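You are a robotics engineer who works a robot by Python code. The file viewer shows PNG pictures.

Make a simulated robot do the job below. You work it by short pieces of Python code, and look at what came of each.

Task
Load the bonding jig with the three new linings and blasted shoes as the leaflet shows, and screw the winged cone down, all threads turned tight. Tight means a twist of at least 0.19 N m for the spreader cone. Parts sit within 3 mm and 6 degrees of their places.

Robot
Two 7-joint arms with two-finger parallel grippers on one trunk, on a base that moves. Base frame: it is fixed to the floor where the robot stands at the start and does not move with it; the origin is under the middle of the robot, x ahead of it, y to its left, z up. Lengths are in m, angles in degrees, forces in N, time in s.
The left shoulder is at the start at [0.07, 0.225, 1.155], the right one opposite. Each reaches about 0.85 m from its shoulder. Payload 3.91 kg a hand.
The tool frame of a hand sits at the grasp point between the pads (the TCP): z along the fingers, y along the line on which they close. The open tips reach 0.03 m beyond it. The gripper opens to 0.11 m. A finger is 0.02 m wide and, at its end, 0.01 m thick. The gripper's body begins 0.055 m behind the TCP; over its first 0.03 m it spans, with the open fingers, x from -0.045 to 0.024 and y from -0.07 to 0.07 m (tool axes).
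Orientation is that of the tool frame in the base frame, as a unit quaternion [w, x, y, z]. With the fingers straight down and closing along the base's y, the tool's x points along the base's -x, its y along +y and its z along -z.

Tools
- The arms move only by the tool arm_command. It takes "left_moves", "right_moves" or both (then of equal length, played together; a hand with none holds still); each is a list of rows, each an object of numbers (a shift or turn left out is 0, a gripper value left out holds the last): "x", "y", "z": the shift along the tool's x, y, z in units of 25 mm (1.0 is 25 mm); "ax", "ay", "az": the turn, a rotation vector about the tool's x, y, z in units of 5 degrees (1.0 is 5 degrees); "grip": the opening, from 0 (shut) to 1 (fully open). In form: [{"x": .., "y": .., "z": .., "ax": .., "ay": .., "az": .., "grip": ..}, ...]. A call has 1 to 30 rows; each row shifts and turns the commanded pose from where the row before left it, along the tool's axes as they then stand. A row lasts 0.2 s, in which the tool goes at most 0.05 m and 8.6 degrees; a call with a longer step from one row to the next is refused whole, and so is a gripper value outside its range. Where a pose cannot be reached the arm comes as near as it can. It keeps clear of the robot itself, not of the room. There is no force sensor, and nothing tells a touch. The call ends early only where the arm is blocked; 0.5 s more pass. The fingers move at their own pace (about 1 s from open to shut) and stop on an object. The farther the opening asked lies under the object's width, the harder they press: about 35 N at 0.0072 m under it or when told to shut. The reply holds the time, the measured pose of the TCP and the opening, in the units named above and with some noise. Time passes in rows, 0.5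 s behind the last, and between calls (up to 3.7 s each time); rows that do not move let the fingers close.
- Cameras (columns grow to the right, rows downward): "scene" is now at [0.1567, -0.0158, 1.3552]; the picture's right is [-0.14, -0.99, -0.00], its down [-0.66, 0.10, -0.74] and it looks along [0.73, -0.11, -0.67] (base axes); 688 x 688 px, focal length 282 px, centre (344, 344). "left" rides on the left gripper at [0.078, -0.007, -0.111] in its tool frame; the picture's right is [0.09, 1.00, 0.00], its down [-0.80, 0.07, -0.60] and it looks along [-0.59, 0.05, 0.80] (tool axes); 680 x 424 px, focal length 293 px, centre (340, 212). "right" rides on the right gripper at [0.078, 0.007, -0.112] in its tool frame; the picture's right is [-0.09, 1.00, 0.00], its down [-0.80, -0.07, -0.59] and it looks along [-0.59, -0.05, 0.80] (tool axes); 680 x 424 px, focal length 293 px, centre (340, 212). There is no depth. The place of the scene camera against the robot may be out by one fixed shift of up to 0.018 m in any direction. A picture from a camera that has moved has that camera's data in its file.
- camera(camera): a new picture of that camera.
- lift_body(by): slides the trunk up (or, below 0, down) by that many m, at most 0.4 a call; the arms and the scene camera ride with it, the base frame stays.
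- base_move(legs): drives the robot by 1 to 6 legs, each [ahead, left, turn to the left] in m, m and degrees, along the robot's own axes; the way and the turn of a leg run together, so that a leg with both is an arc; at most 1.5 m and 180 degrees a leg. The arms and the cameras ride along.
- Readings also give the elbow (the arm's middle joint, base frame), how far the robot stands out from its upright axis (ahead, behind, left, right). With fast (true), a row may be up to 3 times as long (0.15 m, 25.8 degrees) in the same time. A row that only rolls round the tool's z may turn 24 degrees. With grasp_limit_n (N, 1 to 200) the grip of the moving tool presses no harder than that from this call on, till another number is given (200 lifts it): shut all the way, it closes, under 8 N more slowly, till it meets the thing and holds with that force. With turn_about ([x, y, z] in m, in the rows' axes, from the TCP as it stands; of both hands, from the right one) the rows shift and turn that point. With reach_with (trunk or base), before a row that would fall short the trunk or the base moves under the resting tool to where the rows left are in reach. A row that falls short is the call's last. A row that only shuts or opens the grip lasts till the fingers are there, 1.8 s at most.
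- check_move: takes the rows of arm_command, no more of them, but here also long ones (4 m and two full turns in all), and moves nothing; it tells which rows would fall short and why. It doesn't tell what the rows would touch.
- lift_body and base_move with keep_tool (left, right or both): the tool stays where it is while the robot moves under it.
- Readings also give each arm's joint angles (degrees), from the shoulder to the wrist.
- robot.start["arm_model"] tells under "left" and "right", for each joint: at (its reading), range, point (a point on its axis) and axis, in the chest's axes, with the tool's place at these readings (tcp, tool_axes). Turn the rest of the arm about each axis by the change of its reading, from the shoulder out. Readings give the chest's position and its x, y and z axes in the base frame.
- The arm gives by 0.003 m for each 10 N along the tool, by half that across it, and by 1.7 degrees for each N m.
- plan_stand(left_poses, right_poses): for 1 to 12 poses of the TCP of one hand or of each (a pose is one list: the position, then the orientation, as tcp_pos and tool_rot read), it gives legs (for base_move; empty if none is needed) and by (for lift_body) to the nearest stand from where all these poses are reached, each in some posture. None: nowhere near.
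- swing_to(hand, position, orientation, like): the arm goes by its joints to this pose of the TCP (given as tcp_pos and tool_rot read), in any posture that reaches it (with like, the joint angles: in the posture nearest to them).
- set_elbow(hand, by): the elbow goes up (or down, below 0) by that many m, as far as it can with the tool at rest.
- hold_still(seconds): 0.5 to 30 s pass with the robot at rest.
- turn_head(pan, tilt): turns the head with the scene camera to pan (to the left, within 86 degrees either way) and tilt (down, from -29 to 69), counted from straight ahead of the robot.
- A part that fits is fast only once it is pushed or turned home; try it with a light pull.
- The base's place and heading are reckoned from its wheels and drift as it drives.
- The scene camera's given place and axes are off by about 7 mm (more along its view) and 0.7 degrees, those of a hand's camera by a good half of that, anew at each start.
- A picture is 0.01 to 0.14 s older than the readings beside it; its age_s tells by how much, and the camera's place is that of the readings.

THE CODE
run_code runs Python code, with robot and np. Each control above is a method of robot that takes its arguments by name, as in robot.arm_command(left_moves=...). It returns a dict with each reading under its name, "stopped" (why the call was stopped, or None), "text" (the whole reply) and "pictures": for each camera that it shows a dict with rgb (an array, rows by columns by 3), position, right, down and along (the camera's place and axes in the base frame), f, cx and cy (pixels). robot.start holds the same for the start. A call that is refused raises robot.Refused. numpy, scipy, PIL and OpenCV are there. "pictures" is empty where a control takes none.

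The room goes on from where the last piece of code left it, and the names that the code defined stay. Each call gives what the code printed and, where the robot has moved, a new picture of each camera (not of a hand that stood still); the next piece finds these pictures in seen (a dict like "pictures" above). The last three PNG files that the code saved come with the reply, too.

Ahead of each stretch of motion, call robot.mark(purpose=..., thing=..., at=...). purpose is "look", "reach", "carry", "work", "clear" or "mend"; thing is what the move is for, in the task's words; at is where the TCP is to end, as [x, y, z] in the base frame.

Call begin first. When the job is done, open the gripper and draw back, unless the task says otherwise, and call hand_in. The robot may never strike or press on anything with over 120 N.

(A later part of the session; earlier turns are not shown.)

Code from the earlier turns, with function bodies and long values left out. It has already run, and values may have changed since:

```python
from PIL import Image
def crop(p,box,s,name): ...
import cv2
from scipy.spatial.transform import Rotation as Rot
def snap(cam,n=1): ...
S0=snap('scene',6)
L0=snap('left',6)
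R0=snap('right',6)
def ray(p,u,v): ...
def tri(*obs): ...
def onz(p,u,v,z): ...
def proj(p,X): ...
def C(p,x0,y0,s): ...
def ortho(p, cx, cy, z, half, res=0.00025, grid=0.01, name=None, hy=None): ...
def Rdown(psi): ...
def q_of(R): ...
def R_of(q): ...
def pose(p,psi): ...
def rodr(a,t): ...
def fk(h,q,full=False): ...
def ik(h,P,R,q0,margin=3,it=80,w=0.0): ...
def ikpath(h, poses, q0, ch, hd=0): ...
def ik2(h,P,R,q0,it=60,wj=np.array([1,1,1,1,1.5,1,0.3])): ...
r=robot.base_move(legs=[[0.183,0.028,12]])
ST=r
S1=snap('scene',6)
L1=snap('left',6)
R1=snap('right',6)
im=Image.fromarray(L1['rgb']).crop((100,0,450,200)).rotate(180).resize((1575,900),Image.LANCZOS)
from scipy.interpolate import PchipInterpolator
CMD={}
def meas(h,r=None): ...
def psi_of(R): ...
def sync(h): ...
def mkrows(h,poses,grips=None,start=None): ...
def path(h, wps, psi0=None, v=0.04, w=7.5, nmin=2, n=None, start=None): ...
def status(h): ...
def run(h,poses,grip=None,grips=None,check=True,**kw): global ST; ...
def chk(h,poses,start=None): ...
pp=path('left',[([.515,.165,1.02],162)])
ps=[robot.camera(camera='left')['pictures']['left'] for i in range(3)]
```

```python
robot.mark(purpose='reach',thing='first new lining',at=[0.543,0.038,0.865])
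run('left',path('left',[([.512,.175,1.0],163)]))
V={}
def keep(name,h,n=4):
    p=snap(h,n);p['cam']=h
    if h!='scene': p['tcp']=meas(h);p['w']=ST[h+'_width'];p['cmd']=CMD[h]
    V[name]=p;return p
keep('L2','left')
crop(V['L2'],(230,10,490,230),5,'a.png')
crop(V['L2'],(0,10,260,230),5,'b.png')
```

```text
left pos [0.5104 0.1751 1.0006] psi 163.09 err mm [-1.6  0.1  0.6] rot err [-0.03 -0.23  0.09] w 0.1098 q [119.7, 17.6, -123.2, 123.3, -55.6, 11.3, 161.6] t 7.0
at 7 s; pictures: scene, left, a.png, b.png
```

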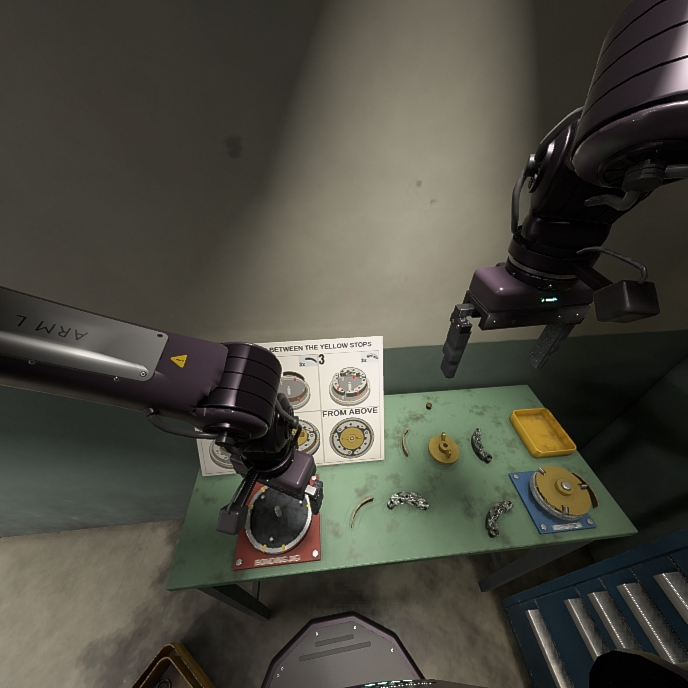

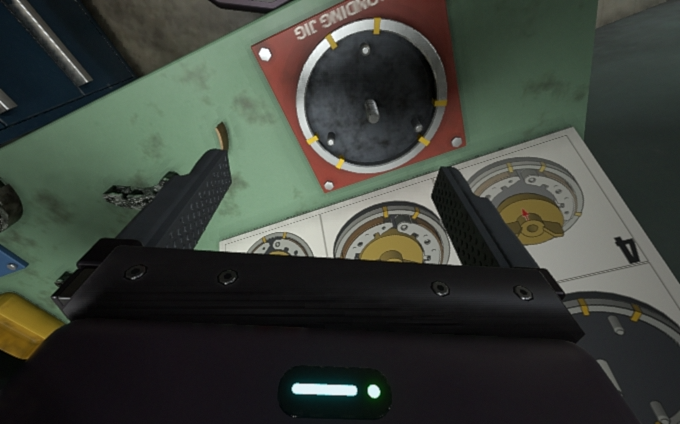

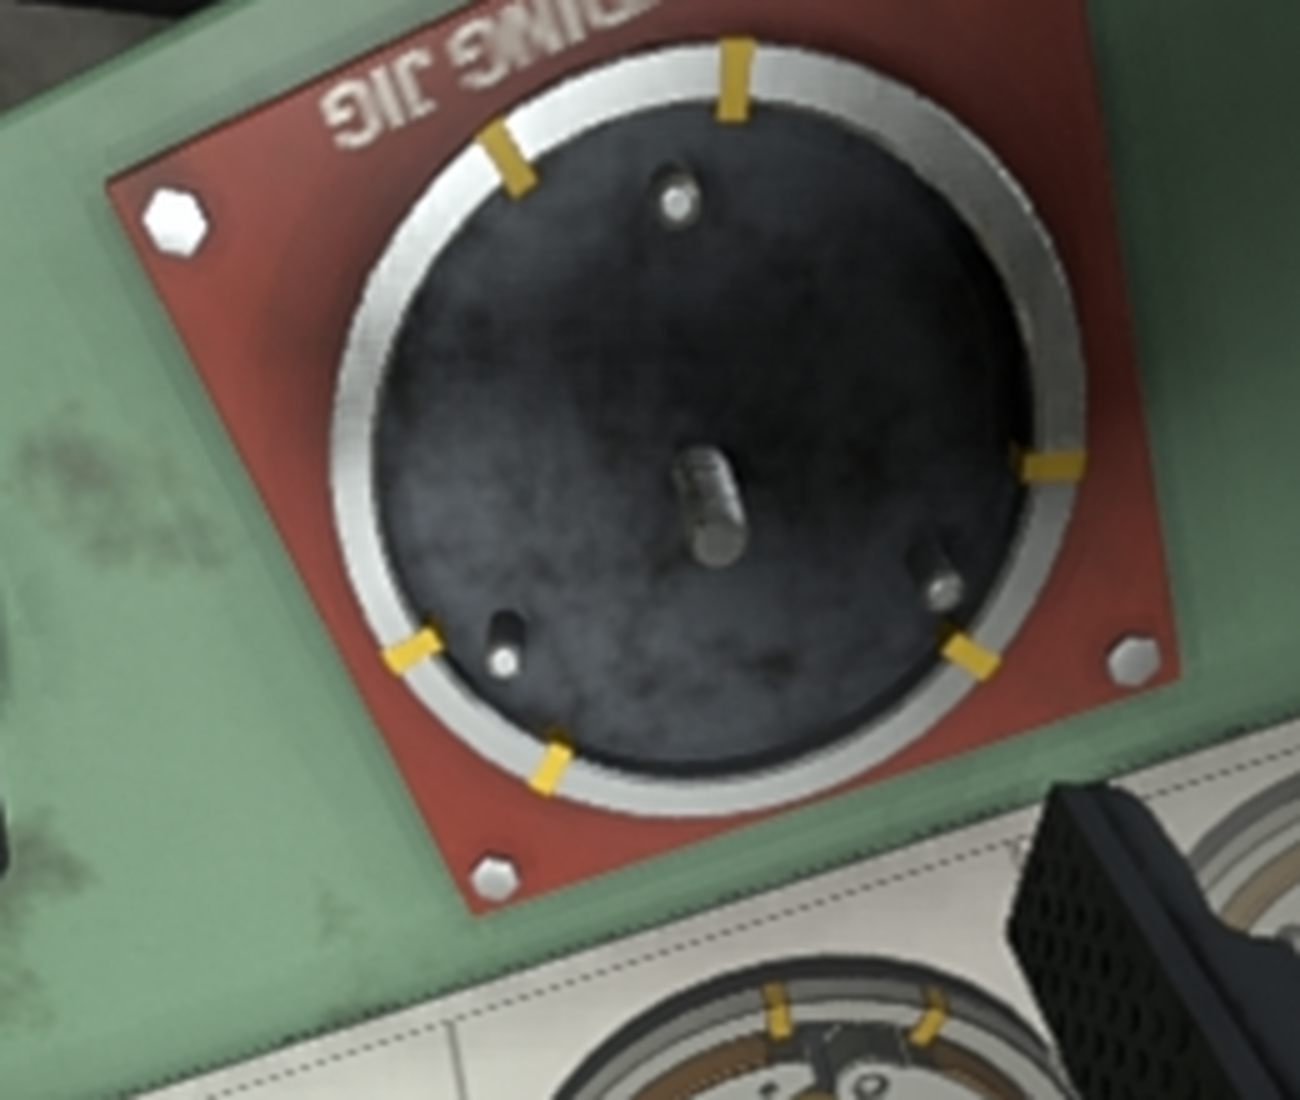

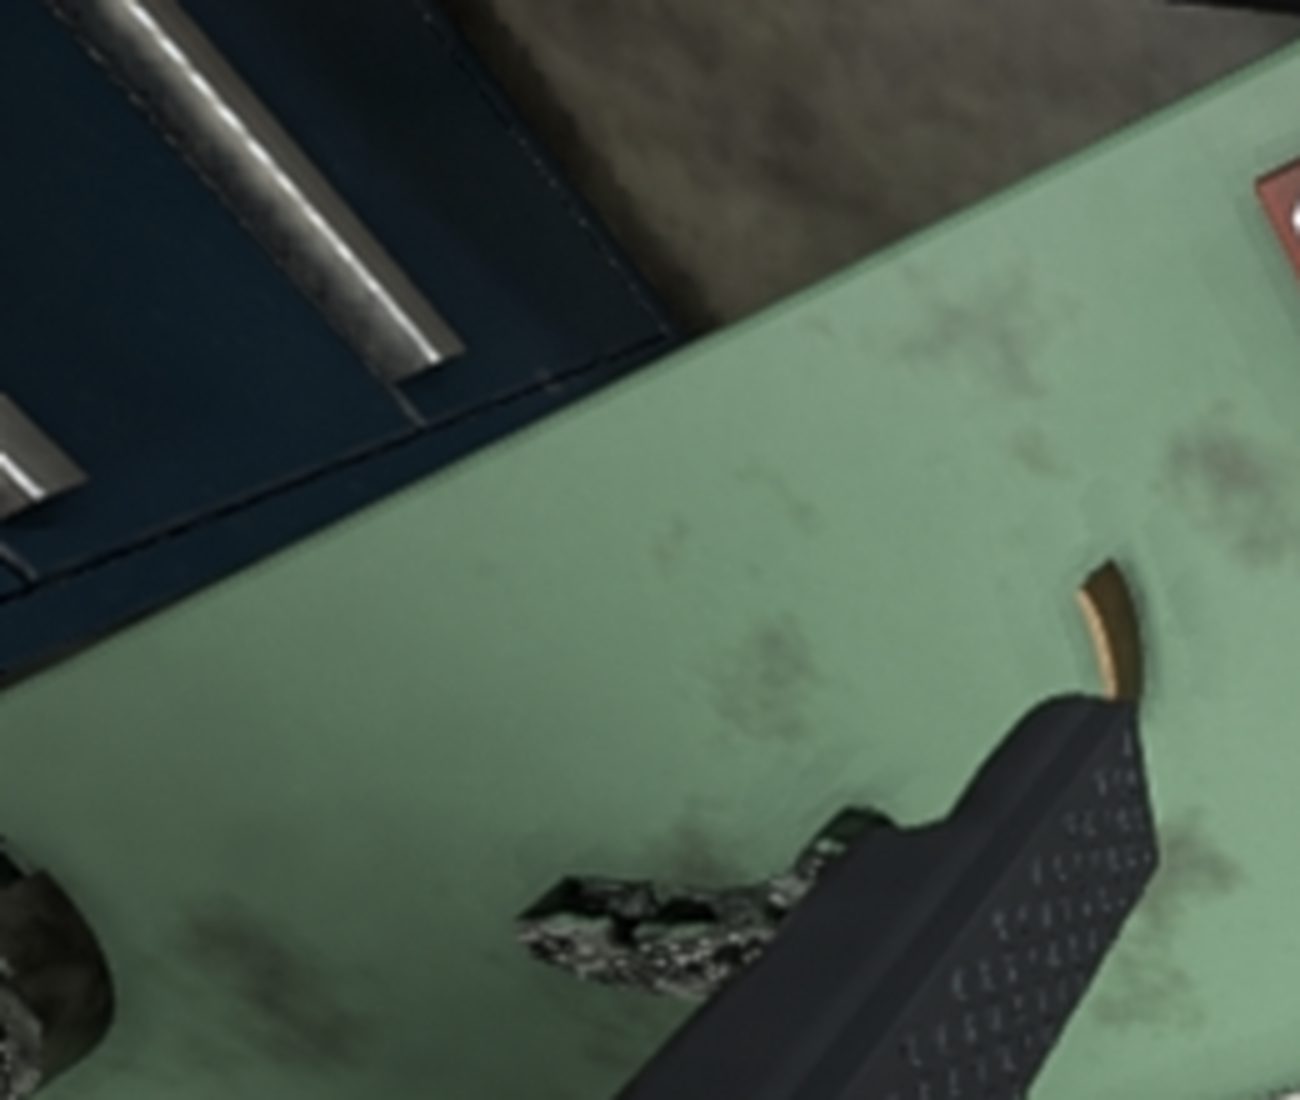

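```python
run('left',path('left',[([.543,.038,.915],130)]),grip=0.4)
keep('L3','left')
crop(V['L3'],(220,60,480,270),5,'a.png')
crop(V['L3'],(420,0,680,210),5,'b.png')
```

```text
left pos [0.5407 0.0403 0.9161] psi 129.95 err mm [-2.3  2.3  1.1] rot err [ 0.15  0.06 -0.05] w 0.0444 q [105.1, -10.9, -123.7, 96.9, -52.3, 10.5, 134.5] t 9.3
at 9 s; pictures: scene, left, a.png, b.png
```

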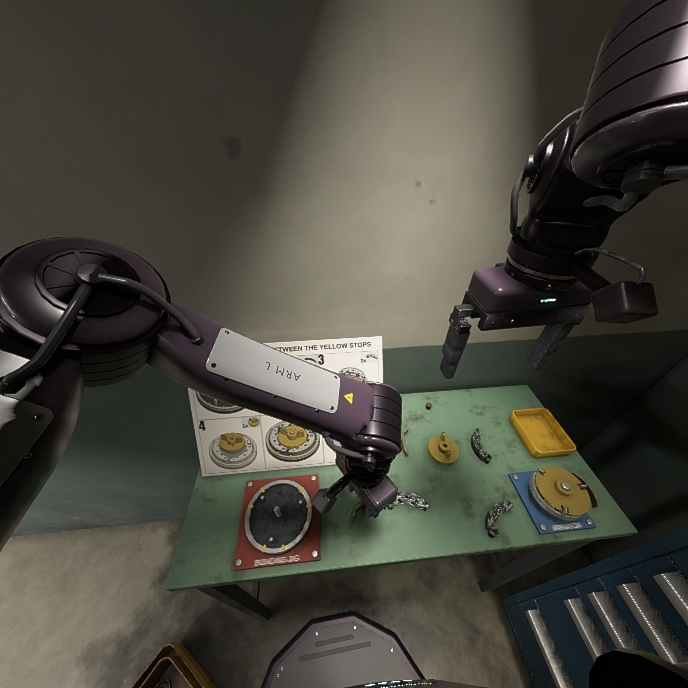

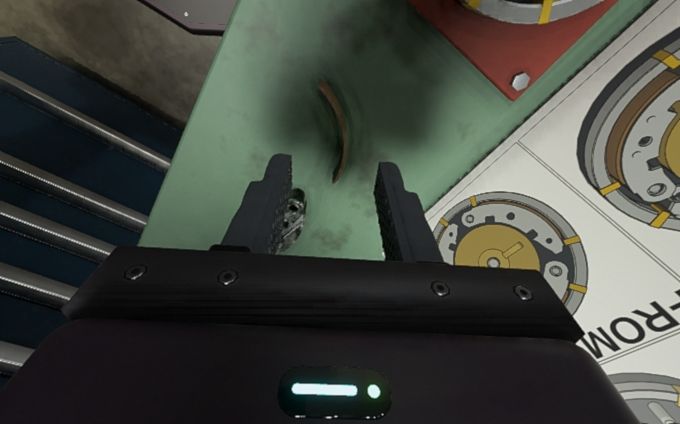

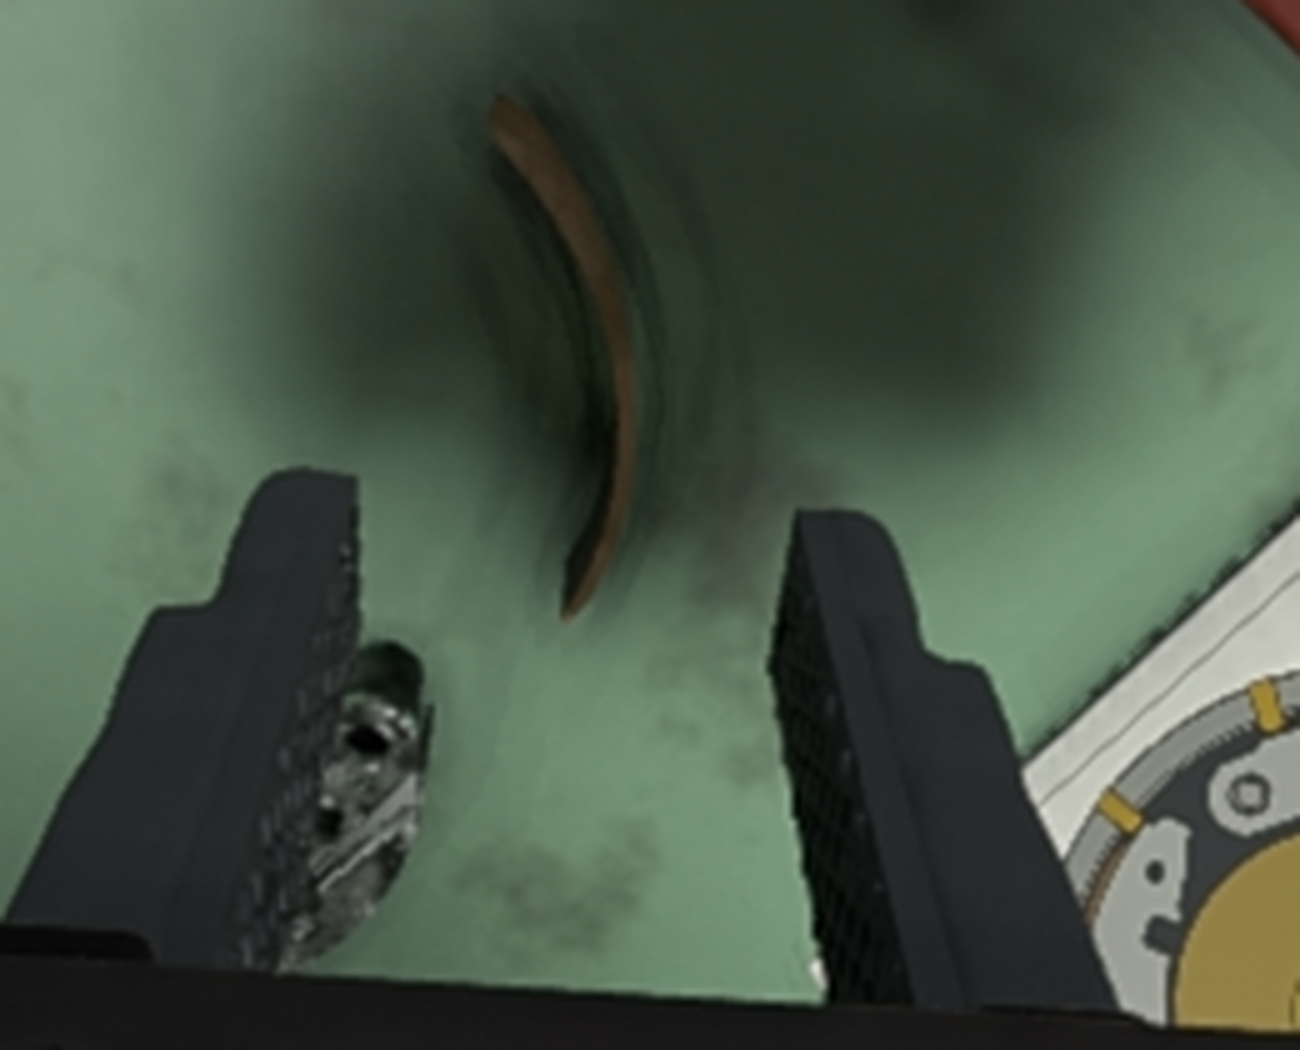

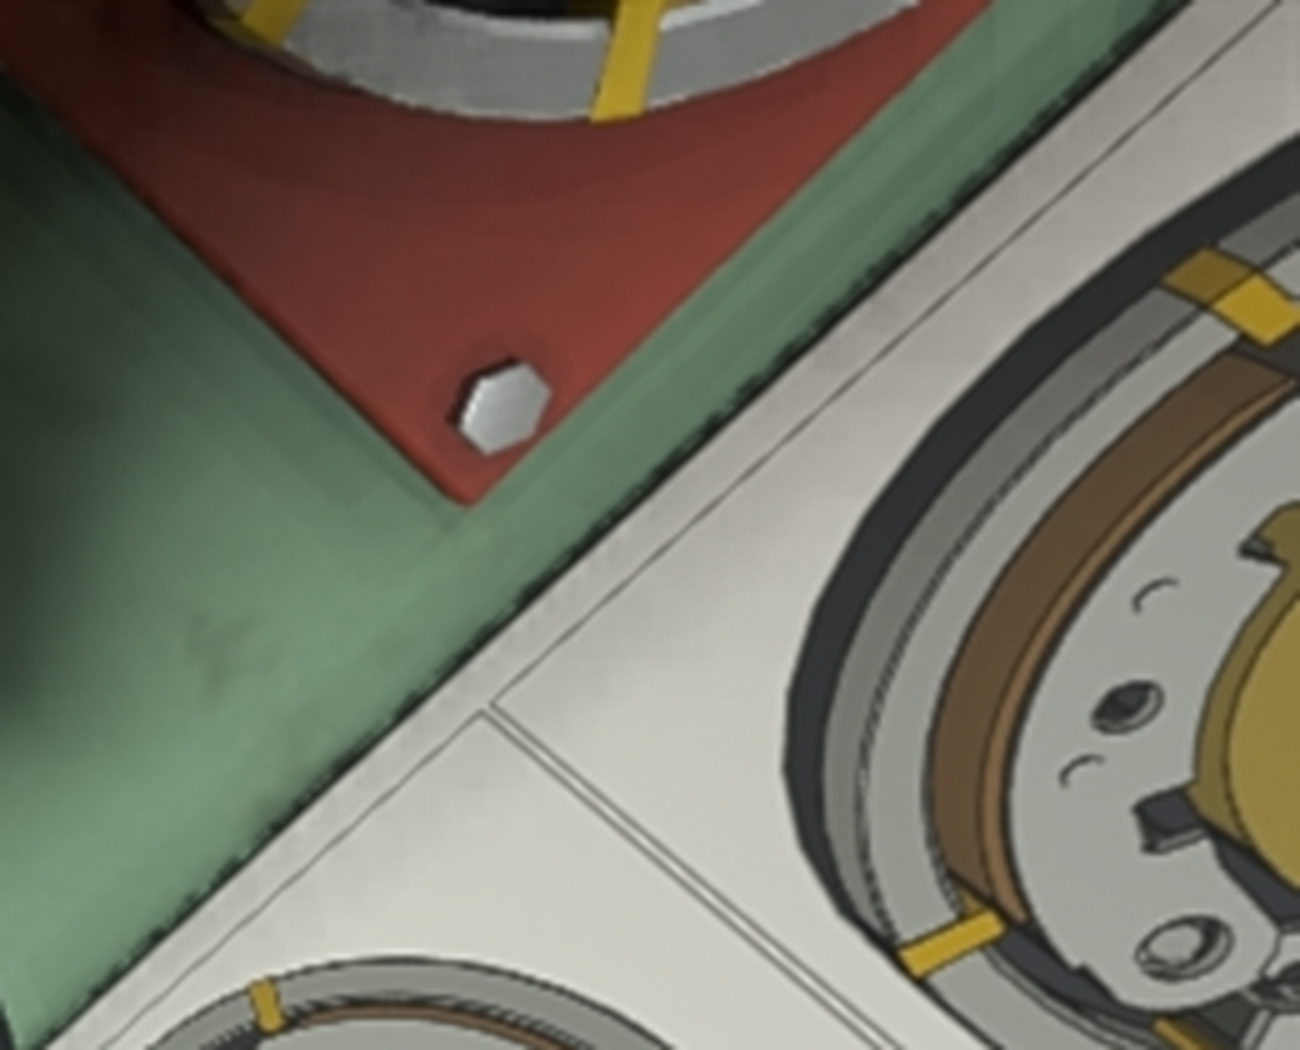

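```python
def t2w(p,X): P,R=p['tcp'];return np.asarray(X)@R.T+P
def w2t(p,X): P,R=p['tcp'];return (np.asarray(X)-P)@R
def show(p,box,s,name=None,pts=(),lines=(),gain=1.0,gamma=1.0,tick=10):
    a=p['rgb'][box[1]:box[3],box[0]:box[2]].astype(np.float32)/255
    a=np.clip((a*gain)**gamma,0,1)
    im=cv2.resize((a*255).astype(np.uint8),None,fx=s,fy=s,interpolation=cv2.INTER_CUBIC)
    f=lambda uv:np.round(((np.asarray(uv)-box[:2])*s-.5)*16).astype(np.int32)
    for L in lines:
        c=(255,0,255)
        if isinstance(L,tuple): L,c=L
        cv2.polylines(im,[f(L).reshape(-1,1,2)],False,c,1,cv2.LINE_AA,4)
    for q in pts: cv2.circle(im,tuple(int(x) for x in f(q)),40,(255,0,0),1,cv2.LINE_AA,4)
    if tick:
        for u in range((box[0]//tick+1)*tick,box[2],tick):
            j=int((u-box[0])*s);cv2.line(im,(j,0),(j,6),(255,255,0),1);cv2.putText(im,str(u),(j-12,18),0,0.35,(255,255,0),1)
        for v in range((box[1]//tick+1)*tick,box[3],tick):
            j=int((v-box[1])*s);cv2.line(im,(0,j),(6,j),(255,255,0),1);cv2.putText(im,str(v),(8,j+4),0,0.35,(255,255,0),1)
    if name: Image.fromarray(im).save(name)
    return im
def save(name,*ims,axis=1):
    m=max(i.shape[1-axis] for i in ims)
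    ims=[np.pad(i,[(0,m-i.shape[0]) if axis==1 else (0,0),(0,m-i.shape[1]) if axis==0 else (0,0),(0,0)]) for i in ims]
    Image.fromarray(np.concatenate(ims,axis)).save(name)
def fingers(p):
    w=p['w']/2
    return [proj(p,t2w(p,[[.01,s*w,-.02],[.01,s*w,.03],[-.01,s*w,.03],[-.01,s*w,-.02]])) for s in (-1,1)]
for n in ['L2','L3']:
    p=V[n];print(w2t(p,p['position']),np.array([p['right'],p['down'],p['along']])@p['tcp'][1]);print(fingers(p))
p=V['L3'];show(p,(250,140,420,230),8,'a.png',lines=fingers(p),gamma=.6)
p=V['L2'];save('b.png',show(p,(180,135,260,225),8,lines=fingers(p),gamma=.6),show(p,(410,145,490,235),8,lines=fingers(p),gamma=.6))
```

```text
[ 0.079  -0.0064 -0.1119] [[ 0.0889  0.996   0.0005]
 [-0.8016  0.0719 -0.5936]
 [-0.5912  0.0524  0.8048]]
[array([[198.0844, 204.8733],
       [235.5858, 149.7458],
       [239.9288, 182.8044],
       [207.4106, 243.4001]]), array([[476.5103, 224.8141],
       [441.8401, 166.6182],
       [431.6935, 197.386 ],
       [460.06  , 259.8181]])]
[ 0.0787 -0.006  -0.1125] [[ 0.0888  0.996   0.0016]
 [-0.8017  0.0725 -0.5934]
 [-0.5911  0.0513  0.805 ]]
[array([[283.3196, 209.4843],
       [298.2484, 153.8919],
       [298.0889, 186.262 ],
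       [284.5093, 246.9762]]), array([[395.6103, 217.6178],
       [381.4913, 160.7466],
       [375.4965, 192.1977],
       [386.4348, 253.6936]])]
at 9 s; pictures: a.png, b.png
```

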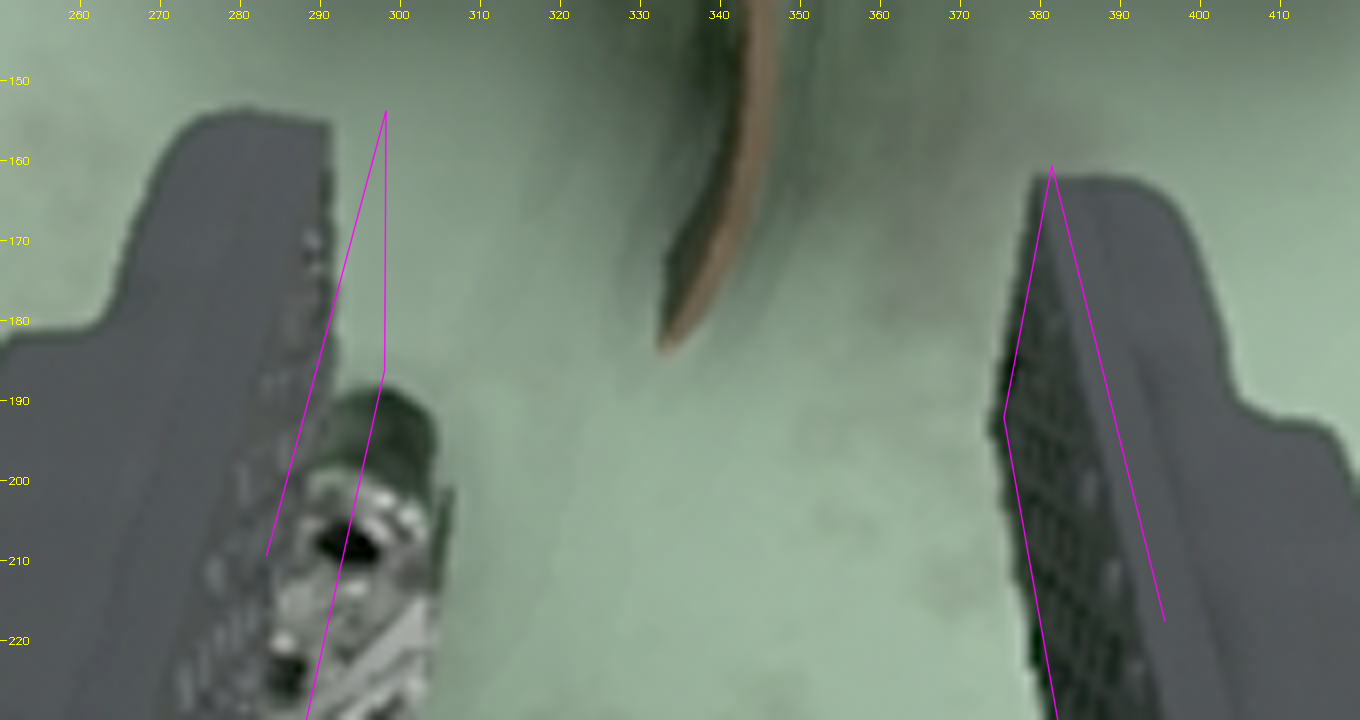

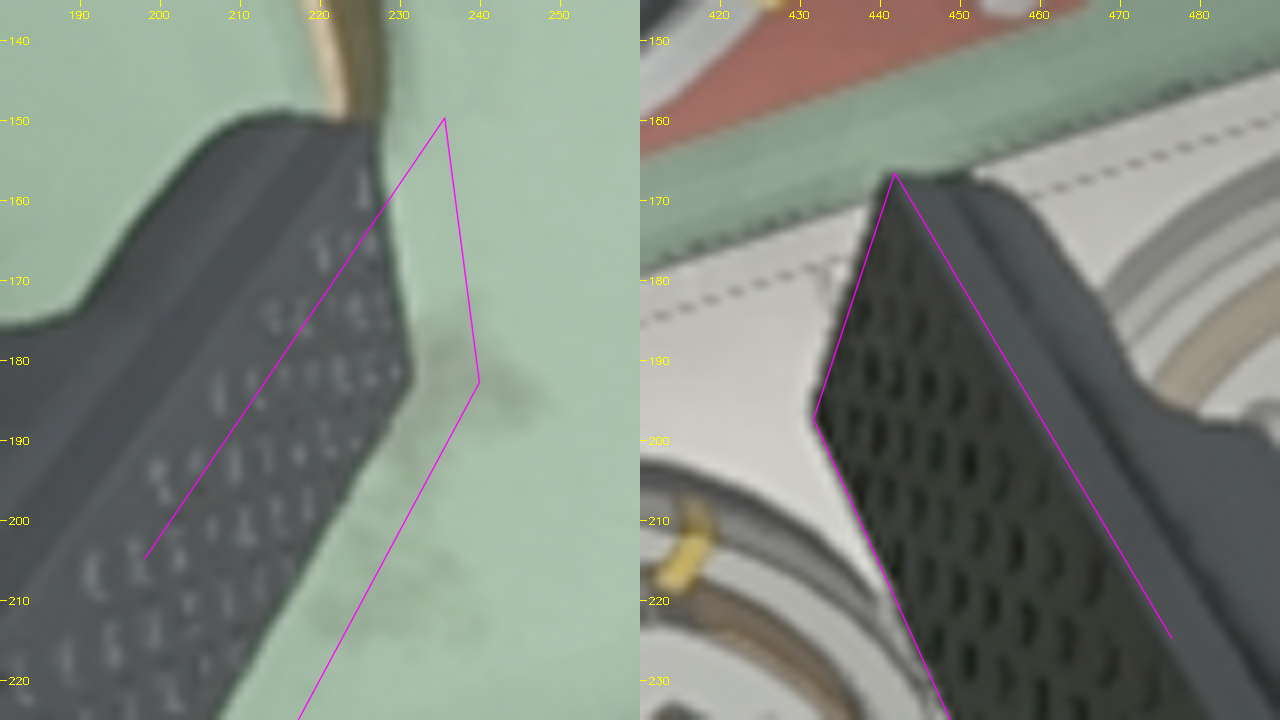

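```python
for n,p,c in [('S0',S0,'scene'),('L0',L0,'left'),('R0',R0,'right'),('S1',S1,'scene'),('L1',L1,'left'),('R1',R1,'right')]:
    p['cam']=c;V[n]=p
    if n[1]=='0':p['old']=True
for n,p in V.items(): p['name']=n
def Rc_of(p):
    M=np.array([p['right'],p['down'],p['along']]).T;U,_,Wt=np.linalg.svd(M);return U@Wt
CAL=dict(left=np.zeros(6),right=np.zeros(6),scene=np.zeros(6),drift=np.zeros(3),zt=np.array([0.83]),leaf=np.array([0.6185,0.157,0.46]))
PV={}
def cam(n,cal=None,pv=None):
    cal=cal or CAL;pv=PV if pv is None else pv
    p=V[n] if isinstance(n,str) else n
    if 'Rc' not in p:p['Rc']=Rc_of(p)
    d=cal[p['cam']];R=p['Rc'];o=p['position']+R@d[:3];R=R@Rot.from_rotvec(d[3:]).as_matrix()
    e=pv.get(p.get('name'))
    if e is not None: o=o+e[:3];R=Rot.from_rotvec(e[3:]).as_matrix()@R
    if p.get('old'):
        Z=rodr([0,0,1],cal['drift'][2]);c=np.array([.55,0,0]);o=Z@(o-c)+c+np.r_[cal['drift'][:2],0];R=Z@R
    q=dict(p);q.update(position=o,right=R[:,0],down=R[:,1],along=R[:,2]);return q
def plane(k,cal=None):
    cal=cal or CAL
    if k=='T':
        a=0.157;return np.array([0.6,0,cal['zt'][0]]),np.array([np.cos(a),np.sin(a),0]),np.array([-np.sin(a),np.cos(a),0])
    x,a,b=cal['leaf'];return np.array([x,0.2,0.83]),np.array([np.cos(a)*np.sin(b),np.sin(a)*np.sin(b),np.cos(b)]),np.array([-np.sin(a),np.cos(a),0])
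def backp(c,uv,pl):
    O,e1,e2=pl;nn=np.cross(e1,e2);uv=np.atleast_2d(uv)
    d=c['along']+np.outer((uv[:,0]-c['cx'])/c['f'],c['right'])+np.outer((uv[:,1]-c['cy'])/c['f'],c['down'])
    t=((O-c['position'])@nn)/(d@nn);return c['position']+d*t[:,None]
EXT=dict(T=(-0.13,0.25,-0.50,0.40),F=(0.0,0.29,-0.21,0.20));RES=0.0007
def rect(n,k):
    c=cam(n);O,e1,e2=plane(k);a0,a1,b0,b1=EXT[k]
    A,B=np.meshgrid(np.arange(a0,a1,RES),np.arange(b0,b1,RES),indexing='ij');X=O+A[...,None]*e1+B[...,None]*e2
    uv=proj(c,X).astype(np.float32);front=((X-c['position'])@c['along'])>0.03
    im=cv2.remap(c['rgb'],uv[...,0]-.5,uv[...,1]-.5,cv2.INTER_CUBIC).astype(np.float32)
    H,W=c['rgb'].shape[:2];ok=front&(uv[...,0]>2)&(uv[...,0]<W-2)&(uv[...,1]>2)&(uv[...,1]<H-2)
    if c['cam']!='scene': ok&=uv[...,1]<245
    g=np.log(im.mean(2)+8)
    if k=='T':
        s=cv2.GaussianBlur(im,(0,0),1);gr=(s[...,1]>1.06*s[...,0])&(s[...,1]>1.06*s[...,2])&(s[...,1]>55);ok&=cv2.erode(gr.astype(np.uint8),np.ones((7,7)))>0
    du=np.gradient(uv,axis=0);dv=np.gradient(uv,axis=1);sc=RES/np.sqrt(np.abs(du[...,0]*dv[...,1]-du[...,1]*dv[...,0])+1e-9)
    g=cv2.GaussianBlur(g,(0,0),1.6)-cv2.GaussianBlur(g,(0,0),6)
    return dict(g=g,ok=ok,uv=uv,sc=sc)
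def matchpair(a,b,hp=22,sr=22,st=26,thr=0.85):
    out=[];H,W=a['g'].shape;m=hp+sr
    for i in range(m,H-m,st):
        for j in range(m,W-m,st):
            if not a['ok'][i-hp:i+hp+1,j-hp:j+hp+1].all() or not b['ok'][i,j]:continue
            T=a['g'][i-hp:i+hp+1,j-hp:j+hp+1]
            if T.std()<0.006:continue
            gy,gx=np.gradient(T);ev=np.linalg.eigvalsh(np.cov(gx.ravel(),gy.ravel()))
            if ev[0]<0.3*ev[1]:continue
            Cc=cv2.matchTemplate(b['g'][i-m:i+m+1,j-m:j+m+1],T,cv2.TM_CCOEFF_NORMED)
            y,x=np.unravel_index(Cc.argmax(),Cc.shape)
            if Cc[y,x]<thr or min(y,x)==0 or max(y,x)==2*sr:continue
            i2,j2=i+y-sr,j+x-sr
            if not b['ok'][i2-hp:i2+hp+1,j2-hp:j2+hp+1].all():continue
            dy=.5*(Cc[y-1,x]-Cc[y+1,x])/(Cc[y-1,x]-2*Cc[y,x]+Cc[y+1,x]);dx=.5*(Cc[y,x-1]-Cc[y,x+1])/(Cc[y,x-1]-2*Cc[y,x]+Cc[y,x+1])
            u2=b['uv'][i2,j2]+dy*(b['uv'][i2+1,j2]-b['uv'][i2-1,j2])/2+dx*(b['uv'][i2,j2+1]-b['uv'][i2,j2-1])/2
            out.append(np.r_[a['uv'][i,j],u2,np.hypot(a['sc'][i,j],b['sc'][i2,j2])])
    return np.array(out)
MT={}
def domatch(new,alln=None,sr=22):
    alln=alln or list(V)
    for k in 'TF':
        RC={n:rect(n,k) for n in alln}
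        done=set()
        for a in new:
            for b in alln:
                if a==b or (b,a) in done:continue
                done.add((a,b));MT.pop((b,a,k),None);MT.pop((a,b,k),None)
                m=matchpair(RC[a],RC[b],sr=sr)
                if len(m)>=2:MT[(a,b,k)]=m
import time;t0=time.time()
domatch(list(V));print({k:len(v) for k,v in MT.items()},time.time()-t0)
```

```text
{('L2', 'S0', 'T'): 25, ('L2', 'L0', 'T'): 26, ('L2', 'R0', 'T'): 11, ('L2', 'S1', 'T'): 21, ('L2', 'R1', 'T'): 11, ('S0', 'L0', 'T'): 83, ('S0', 'R0', 'T'): 36, ('S0', 'S1', 'T'): 109, ('S0', 'L1', 'T'): 19, ('S0', 'R1', 'T'): 82, ('L0', 'R0', 'T'): 29, ('L0', 'S1', 'T'): 92, ('L0', 'R1', 'T'): 60, ('R0', 'S1', 'T'): 26, ('R0', 'R1', 'T'): 14, ('S1', 'L1', 'T'): 27, ('S1', 'R1', 'T'): 92, ('L1', 'R1', 'T'): 26, ('L2', 'S0', 'F'): 9, ('L2', 'L0', 'F'): 7, ('L2', 'S1', 'F'): 9, ('L2', 'L1', 'F'): 9, ('L2', 'R1', 'F'): 9, ('S0', 'L0', 'F'): 52, ('S0', 'R0', 'F'): 2, ('S0', 'S1', 'F'): 106, ('S0', 'L1', 'F'): 94, ('S0', 'R1', 'F'): 80, ('L0', 'S1', 'F'): 56, ('L0', 'L1', 'F'): 55, ('L0', 'R1', 'F'): 42, ('S1', 'L1', 'F'): 124, ('S1', 'R1', 'F'): 78, ('L1', 'R1', 'F'): 73} 5.189812183380127
at 9 s; pictures: none, as the robot has not moved
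```

```python
p=V['R1'];p['tcp']=(np.array([0.5944,-0.1084,1.2453]),R_of([-0.001,-0.107,0.994,0.001]));p['w']=0.11
save('a.png',show(p,(185,150,265,230),8,lines=fingers(p),gamma=.6),show(p,(410,135,490,215),8,lines=fingers(p),gamma=.6))
show(V['L3'],(430,20,680,330),4,'b.png')
```

```text
at 9 s; pictures: a.png, b.png
```

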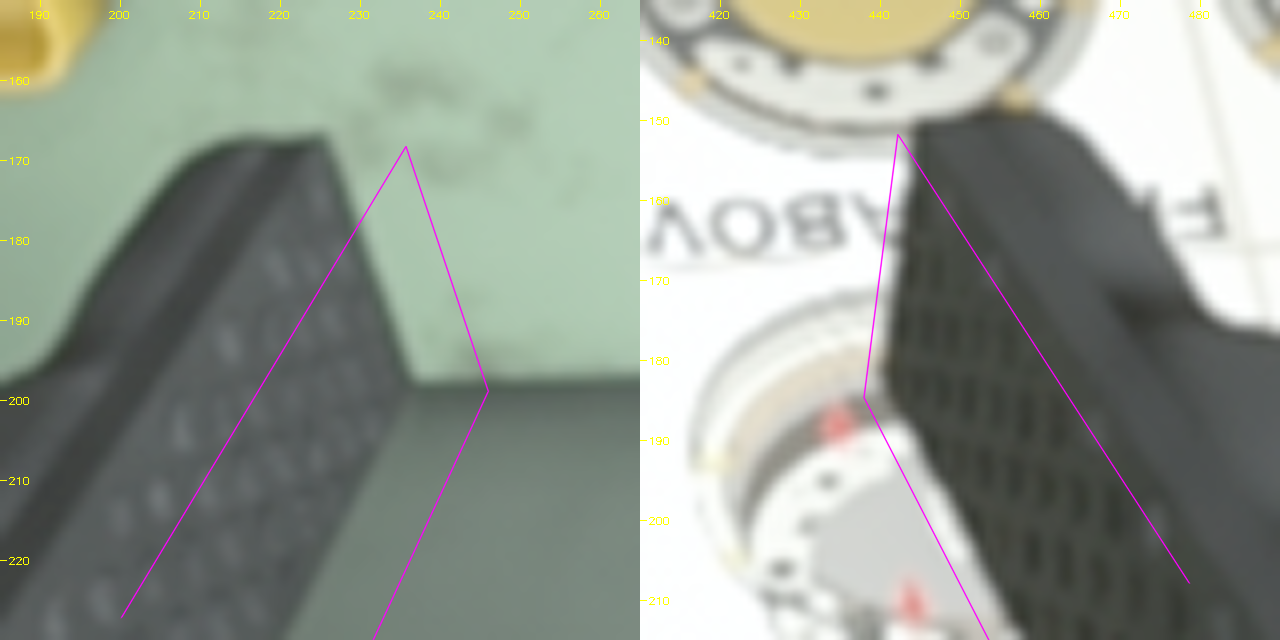

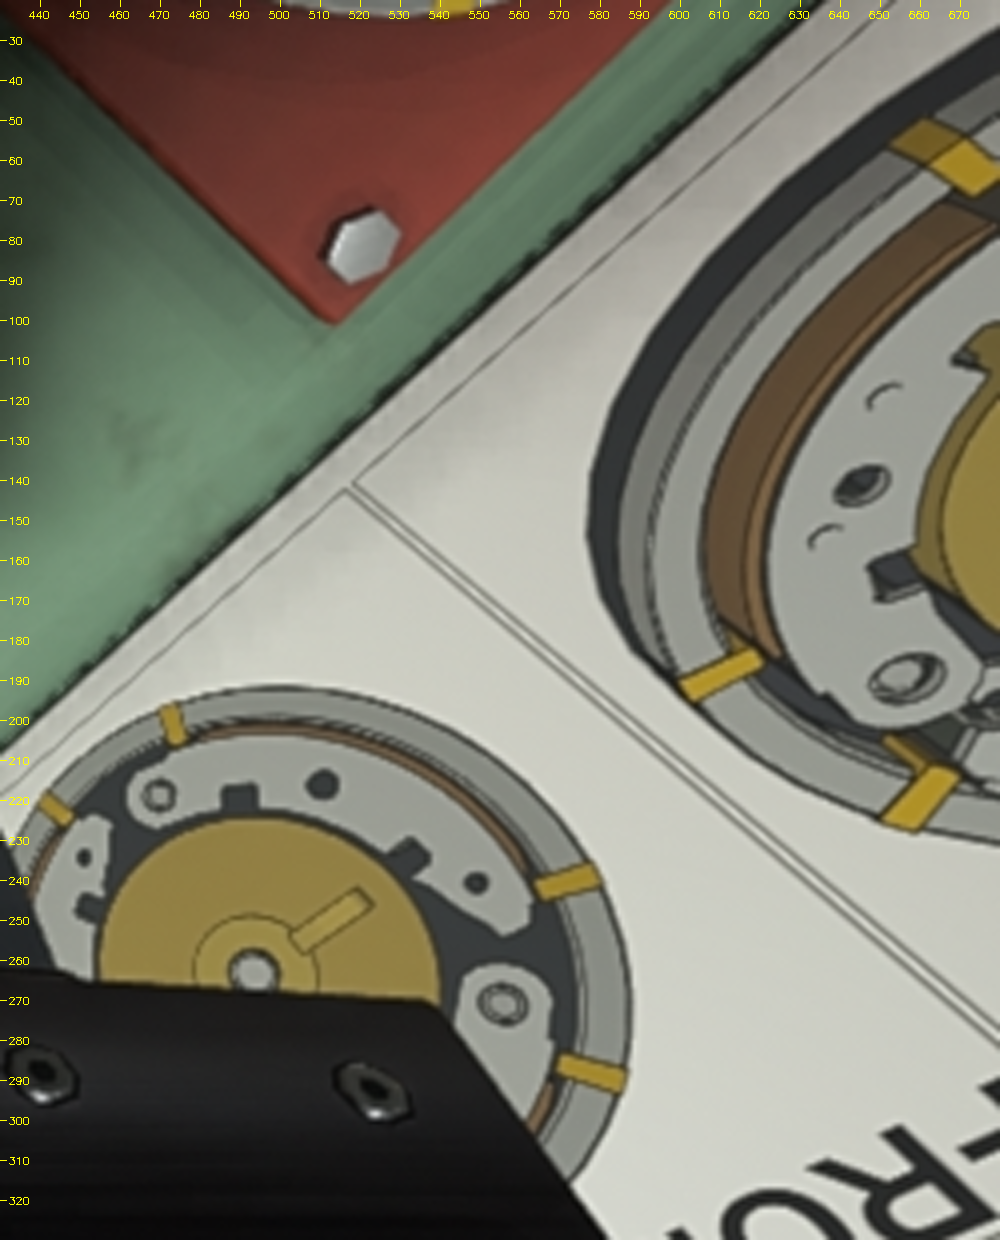

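```python
V['L0']['tcp']=meas('left',robot.start);V['R0']['tcp']=meas('right',robot.start)
V['L1']['tcp']=(np.array([0.6423,0.2583,1.302]),R_of([-0.001,-0.107,0.994,0.001]))
MOUNT={}
def upd_mount(verbose=False):
    for h in ['left','right']:
        ps=[p for p in V.values() if p['cam']==h and 'tcp' in p]
        T=np.array([w2t(p,p['position']) for p in ps]);Rs=Rot.from_matrix([p['tcp'][1].T@Rc_of(p) for p in ps])
        MOUNT[h]=(T.mean(0),Rs.mean().as_matrix())
        if verbose:print(h,T,np.degrees((Rs*Rs.mean().inv()).as_rotvec()).round(2))
upd_mount(True)
def toolcam(h,cal=None):
    cal=cal or CAL;o,R=MOUNT[h];d=cal[h];o=o+R@d[:3];R=R@Rot.from_rotvec(d[3:]).as_matrix()
    return dict(position=o,right=R[:,0],down=R[:,1],along=R[:,2],f=292.9,cx=340.,cy=212.)
def tool_of(n):
    c=cam(n);t=toolcam(c['cam']);Rc=np.array([c['right'],c['down'],c['along']]).T;Rt=np.array([t['right'],t['down'],t['along']]).T
    R=Rc@Rt.T;return c['position']-R@t['position'],R
FO=[('left',.0444,1,-1,291.4,155.3),('left',.0444,1,1,379.6,161.8),('left',.0444,-1,1,373.8,193.3),
    ('left',.1098,1,-1,227.2,150.0),('left',.1098,1,1,440.4,166.5),('left',.1098,-1,-1,231.6,182.8),('left',.1098,-1,1,431.2,196.5),
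    ('right',.11,1,-1,225.9,166.5),('right',.11,-1,-1,236.6,197.8),('right',.11,1,1,444.4,150.2),('right',.11,-1,1,440.5,182.5)]
CAL['fing']=np.array([0.001,0.0098,0.03])
MP={}
def addpt(k,n,u,v,s=0.4): MP.setdefault(k,{})[n]=(u,v,s)
def addcrop(n,x0,y0,s,sig=0.4,**kw):
    for k,(u,v) in kw.items(): addpt(k,n,x0+u/s,y0+v/s,sig)
addcrop('L2',230,10,5,bnr=(177,223),bfr=(495,879),bfl=(1135,662),stud=(718,541),pinR=(505,661),pinFL=(942,591),pinN=(677,203),y1=(549,769),y2=(412,651),y3=(506,159),y4=(735,80),y5=(1052,467),y6=(972,655))
addcrop('L3',420,0,5,bfr=(506,409))
addcrop('L0',230,0,4,bnr=(485,148),bfr=(503,549),bfl=(854,522),bnl=(912,110),stud=(709,385),pinR=(573,421),pinFL=(789,451),pinN=(737,221),y1=(569,488),y2=(526,403),y3=(666,175),y4=(776,177),y5=(853,405),y6=(789,490))
addcrop('S0',155,375,8,sig=.5,bfl=(207,238),bfr=(728,120),bnr=(758,541),bnl=(140,708),stud=(412,282),pinR=(619,243),pinFL=(304,270),pinN=(389,493),y1=(627,182),y2=(690,262),y5=(208,345),y6=(303,232))
PT={}
def BA(verbose=True,pvs=(0.0003,0.0006)):
    global PV
    names=[n for n in V if any(n in k[:2] for k in MT) or any(n in o for o in MP.values())]
    pts=[k for k,o in MP.items() if len(o)>=2]
    for k in pts:
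        if k not in PT: PT[k]=tri(*[(cam(n),o[0],o[1]) for n,o in MP[k].items()])[0]
    keys=list(CAL);sz=[len(CAL[k]) for k in keys];nc=sum(sz)
    def unpack(x):
        cal=dict(zip(keys,np.split(x[:nc],np.cumsum(sz)[:-1])));pv=dict(zip(names,x[nc:nc+6*len(names)].reshape(-1,6)));pt=dict(zip(pts,x[nc+6*len(names):].reshape(-1,3)));return cal,pv,pt
    def res(x,parts=False):
        cal,pv,pt=unpack(x);cs={n:cam(n,cal,pv) for n in names};o={};dep={}
        for (a,b,k),m in MT.items():
            pl=plane(k,cal);d=backp(cs[a],m[:,:2],pl)-backp(cs[b],m[:,2:4],pl)
            o[(a,b,k)]=((d@np.array(pl[1:]).T)/(m[:,4:5]*0.4*np.sqrt(max(1,len(m)/20)))).ravel()
        for k in pts:
            for n,(u,v,s) in MP[k].items(): o[(k,n,'P')]=(proj(cs[n],pt[k])-[u,v])/s
        g,hx,tz=cal['fing'];tc={h:toolcam(h,cal) for h in MOUNT}
        o['fing']=np.concatenate([(proj(tc[h],[sx*hx,sy*(w/2+g),tz])-[u,v])/0.3 for h,w,sx,sy,u,v in FO])
        pr=[cal[h]/np.r_[[.004]*3,[.007]*3] for h in MOUNT]+[cal['scene']/np.r_[[.012]*3,[.012]*3],cal['drift']/.005,(cal['fing']-[.001,.01,.03])/[.001,.0005,.0003]]
        o['prior']=np.concatenate(pr)
        for n in names:o[(n,'pv','V')]=pv[n]/np.r_[[pvs[0]]*3,[pvs[1]]*3]
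        return o if parts else np.concatenate(list(o.values()))
    x0=np.concatenate([CAL[k] for k in keys]+[PV.get(n,np.zeros(6)) for n in names]+[PT[k] for k in pts])
    o=res(x0,True);N=sum(len(v) for v in o.values());Sp=np.zeros((N,len(x0)),bool);i=0
    for k,v in o.items():
        Sp[i:i+len(v),:nc]=True
        if isinstance(k,tuple):
            for t in k[:2]:
                if t in names:j=nc+6*names.index(t);Sp[i:i+len(v),j:j+6]=True
                if t in pts:j=nc+6*len(names)+3*pts.index(t);Sp[i:i+len(v),j:j+3]=True
        i+=len(v)
    from scipy.optimize._numdiff import approx_derivative,group_columns
    from scipy.sparse import csr_matrix
    Sp=csr_matrix(Sp);grp=group_columns(Sp);x=x0
    for it in range(7):
        r=res(x);J=approx_derivative(res,x,method='2-point',abs_step=1e-6,f0=r,sparsity=(Sp,grp)).toarray()
        w=1/(1+(r/(2.5 if it>1 else 8))**2);H=J.T@(J*w[:,None]);x=x-np.linalg.solve(H,J.T@(w*r))
    cal,PV,pt=unpack(x);CAL.update(cal);PT.update(pt);sd=unpack(np.sqrt(np.diag(np.linalg.inv(H))))
    if verbose:
        for k in keys:print(k,(CAL[k]*1000).round(1),'+-',(sd[0][k]*1000).round(1))
        o=res(x,True);print('rms',np.sqrt(np.mean(res(x)**2)),'fing',o['fing'].round(1))
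        print('bad',{k:round(float(np.sqrt(np.median(v**2))),1) for k,v in o.items() if np.sqrt(np.median(v**2))>1.6})
        for n in names:
            if verbose>1:print(n,(PV[n]*1000).round(1))
t0=time.time();BA(2);print(time.time()-t0)
domatch(list(V),sr=8);print({k:len(v) for k,v in MT.items() if 'L3' in k or 'L2' in k});BA(2)
for k in PT:print(k,PT[k])
```

```text
left [[ 0.079  -0.0064 -0.1119]
 [ 0.0787 -0.006  -0.1125]
 [ 0.0778 -0.0069 -0.1103]
 [ 0.0779 -0.0061 -0.1118]] [[-0.02  0.03  0.  ]
 [ 0.04  0.04  0.01]
 [-0.   -0.02  0.07]
 [-0.02 -0.05 -0.09]]
right [[ 0.0781  0.007  -0.1116]
 [ 0.08    0.0079 -0.1112]] [[-0.09 -0.03  0.04]
 [ 0.09  0.03 -0.04]]
left [ 2.5 -0.5  2.7  1.6 -0.5  4.5] +- [0.2 0.3 0.6 1.1 0.9 0.8]
right [ 1.5 -1.3  6.4 -2.6  4.5 -2.5] +- [0.2 0.3 0.5 1.2 1.  0.8]
scene [-0.7  7.5  2.3 10.4  7.6 -1.6] +- [0.7 0.8 0.7 1.1 1.2 0.9]
drift [-3.2  0.2  4.7] +- [0.4 0.4 0.6]
zt [818.9] +- [0.8]
leaf [623.  166.8 523.2] +- [0.8 1.5 2.2]
fing [ 0.8  9.6 30. ] +- [0.2 0.1 0.3]
rms 0.34523293368784963 fing [-0.1 -0.7 -0.2  0.4  0.4 -1.7 -0.8  0.4  0.8  0.5  1.2 -0.8 -1.   1.2 -0.4  1.1  0.4 -0.6  0.9 -1.5 -1.5  1. ]
bad {}
L2 [ 0.1  0.1 -0.2 -0.1 -0.1  0.2]
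L3 [-0.  -0.1 -0.  -0.1  0.  -0. ]
S0 [ 0.   0.1  0.   0.1 -0.2  0.1]
L0 [ 0.3 -0.1  0.9 -0.2 -1.   0.3]
R0 [-0.4  0.  -0.2 -0.1  1.1  0.2]
S1 [-0.  -0.1 -0.  -0.1  0.1 -0.1]
L1 [-0.4 -0.1 -0.1 -0.1  1.3 -0.4]
R1 [ 0.3  0.2  0.2  0.5 -0.9 -0.2]
5.701618194580078
{('L2', 'L3', 'T'): 2, ('L2', 'S0', 'T'): 31, ('L2', 'L0', 'T'): 28, ('L2', 'R0', 'T'): 15, ('L2', 'S1', 'T'): 25, ('L2', 'L1', 'T'): 2, ('L2', 'R1', 'T'): 13, ('L3', 'L0', 'T'): 4, ('L3', 'R0', 'T'): 2, ('L3', 'S1', 'T'): 4, ('L3', 'R1', 'T'): 2, ('L2', 'S0', 'F'): 6, ('L2', 'L0', 'F'): 4, ('L2', 'S1', 'F'): 6, ('L2', 'L1', 'F'): 5, ('L2', 'R1', 'F'): 5}
left [ 2.5 -0.5  2.6  1.5 -0.5  4.3] +- [0.1 0.3 0.6 1.1 0.8 0.8]
right [ 1.5 -1.3  6.4 -2.7  4.4 -2.6] +- [0.2 0.3 0.5 1.1 1.  0.8]
scene [-0.7  7.6  2.2 10.4  7.6 -1.6] +- [0.7 0.8 0.6 1.1 1.2 0.8]
drift [-3.3  0.2  4.6] +- [0.4 0.4 0.6]
zt [819.] +- [0.7]
leaf [622.8 166.4 523.5] +- [0.7 1.5 2. ]
fing [ 0.8  9.6 30. ] +- [0.2 0.1 0.3]
rms 0.16966639769243816 fing [-0.2 -0.7 -0.1  0.4  0.4 -1.8 -0.8  0.3  0.7  0.6  1.2 -0.8 -1.1  1.3 -0.4  1.2  0.4 -0.6  0.8 -1.4 -1.5  1.1]
bad {}
L2 [ 0.   0.1 -0.2 -0.1 -0.1  0.2]
L3 [ 0.1 -0.1 -0.  -0.1 -0.1  0.1]
S0 [ 0.1  0.   0.   0.  -0.2  0.1]
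L0 [ 0.3 -0.1  0.9 -0.1 -0.9  0.2]
R0 [-0.5  0.  -0.3 -0.1  1.   0.2]
S1 [-0.1 -0.1 -0.  -0.1  0.2 -0.1]
L1 [-0.4 -0.1 -0.1 -0.1  1.7 -0.4]
R1 [ 0.2  0.2  0.2  0.4 -0.7 -0.2]
bnr [0.4609 0.1243 0.8306]
bfr [0.5985 0.1472 0.8311]
bfl [0.5755 0.285  0.8308]
stud [0.518  0.2045 0.8751]
pinR [0.5396 0.1637 0.8537]
pinFL [0.5433 0.2437 0.8531]
pinN [0.4718 0.2066 0.8553]
y1 [0.5656 0.1666 0.8483]
y2 [0.5364 0.1465 0.8477]
y3 [0.4613 0.182  0.85  ]
y4 [0.4588 0.2182 0.8468]
y5 [0.527  0.2646 0.8475]
y6 [0.5589 0.2493 0.8487]
bnl [0.4376 0.2614 0.8321]
at 9 s; pictures: none, as the robot has not moved
```

```python
save('a.png',show(V['L3'],(300,65,370,195),8,gamma=.7),show(V['L2'],(200,110,245,160),12,gamma=.8))
save('b.png',show(V['L0'],(262,62,312,118),12),show(V['R1'],(410,0,470,56),12))
save('c.png',show(V['S1'],(342,488,382,536),14),show(V['R0'],(500,145,560,200),12))
```

```text
at 9 s; pictures: a.png, b.png, c.png
```

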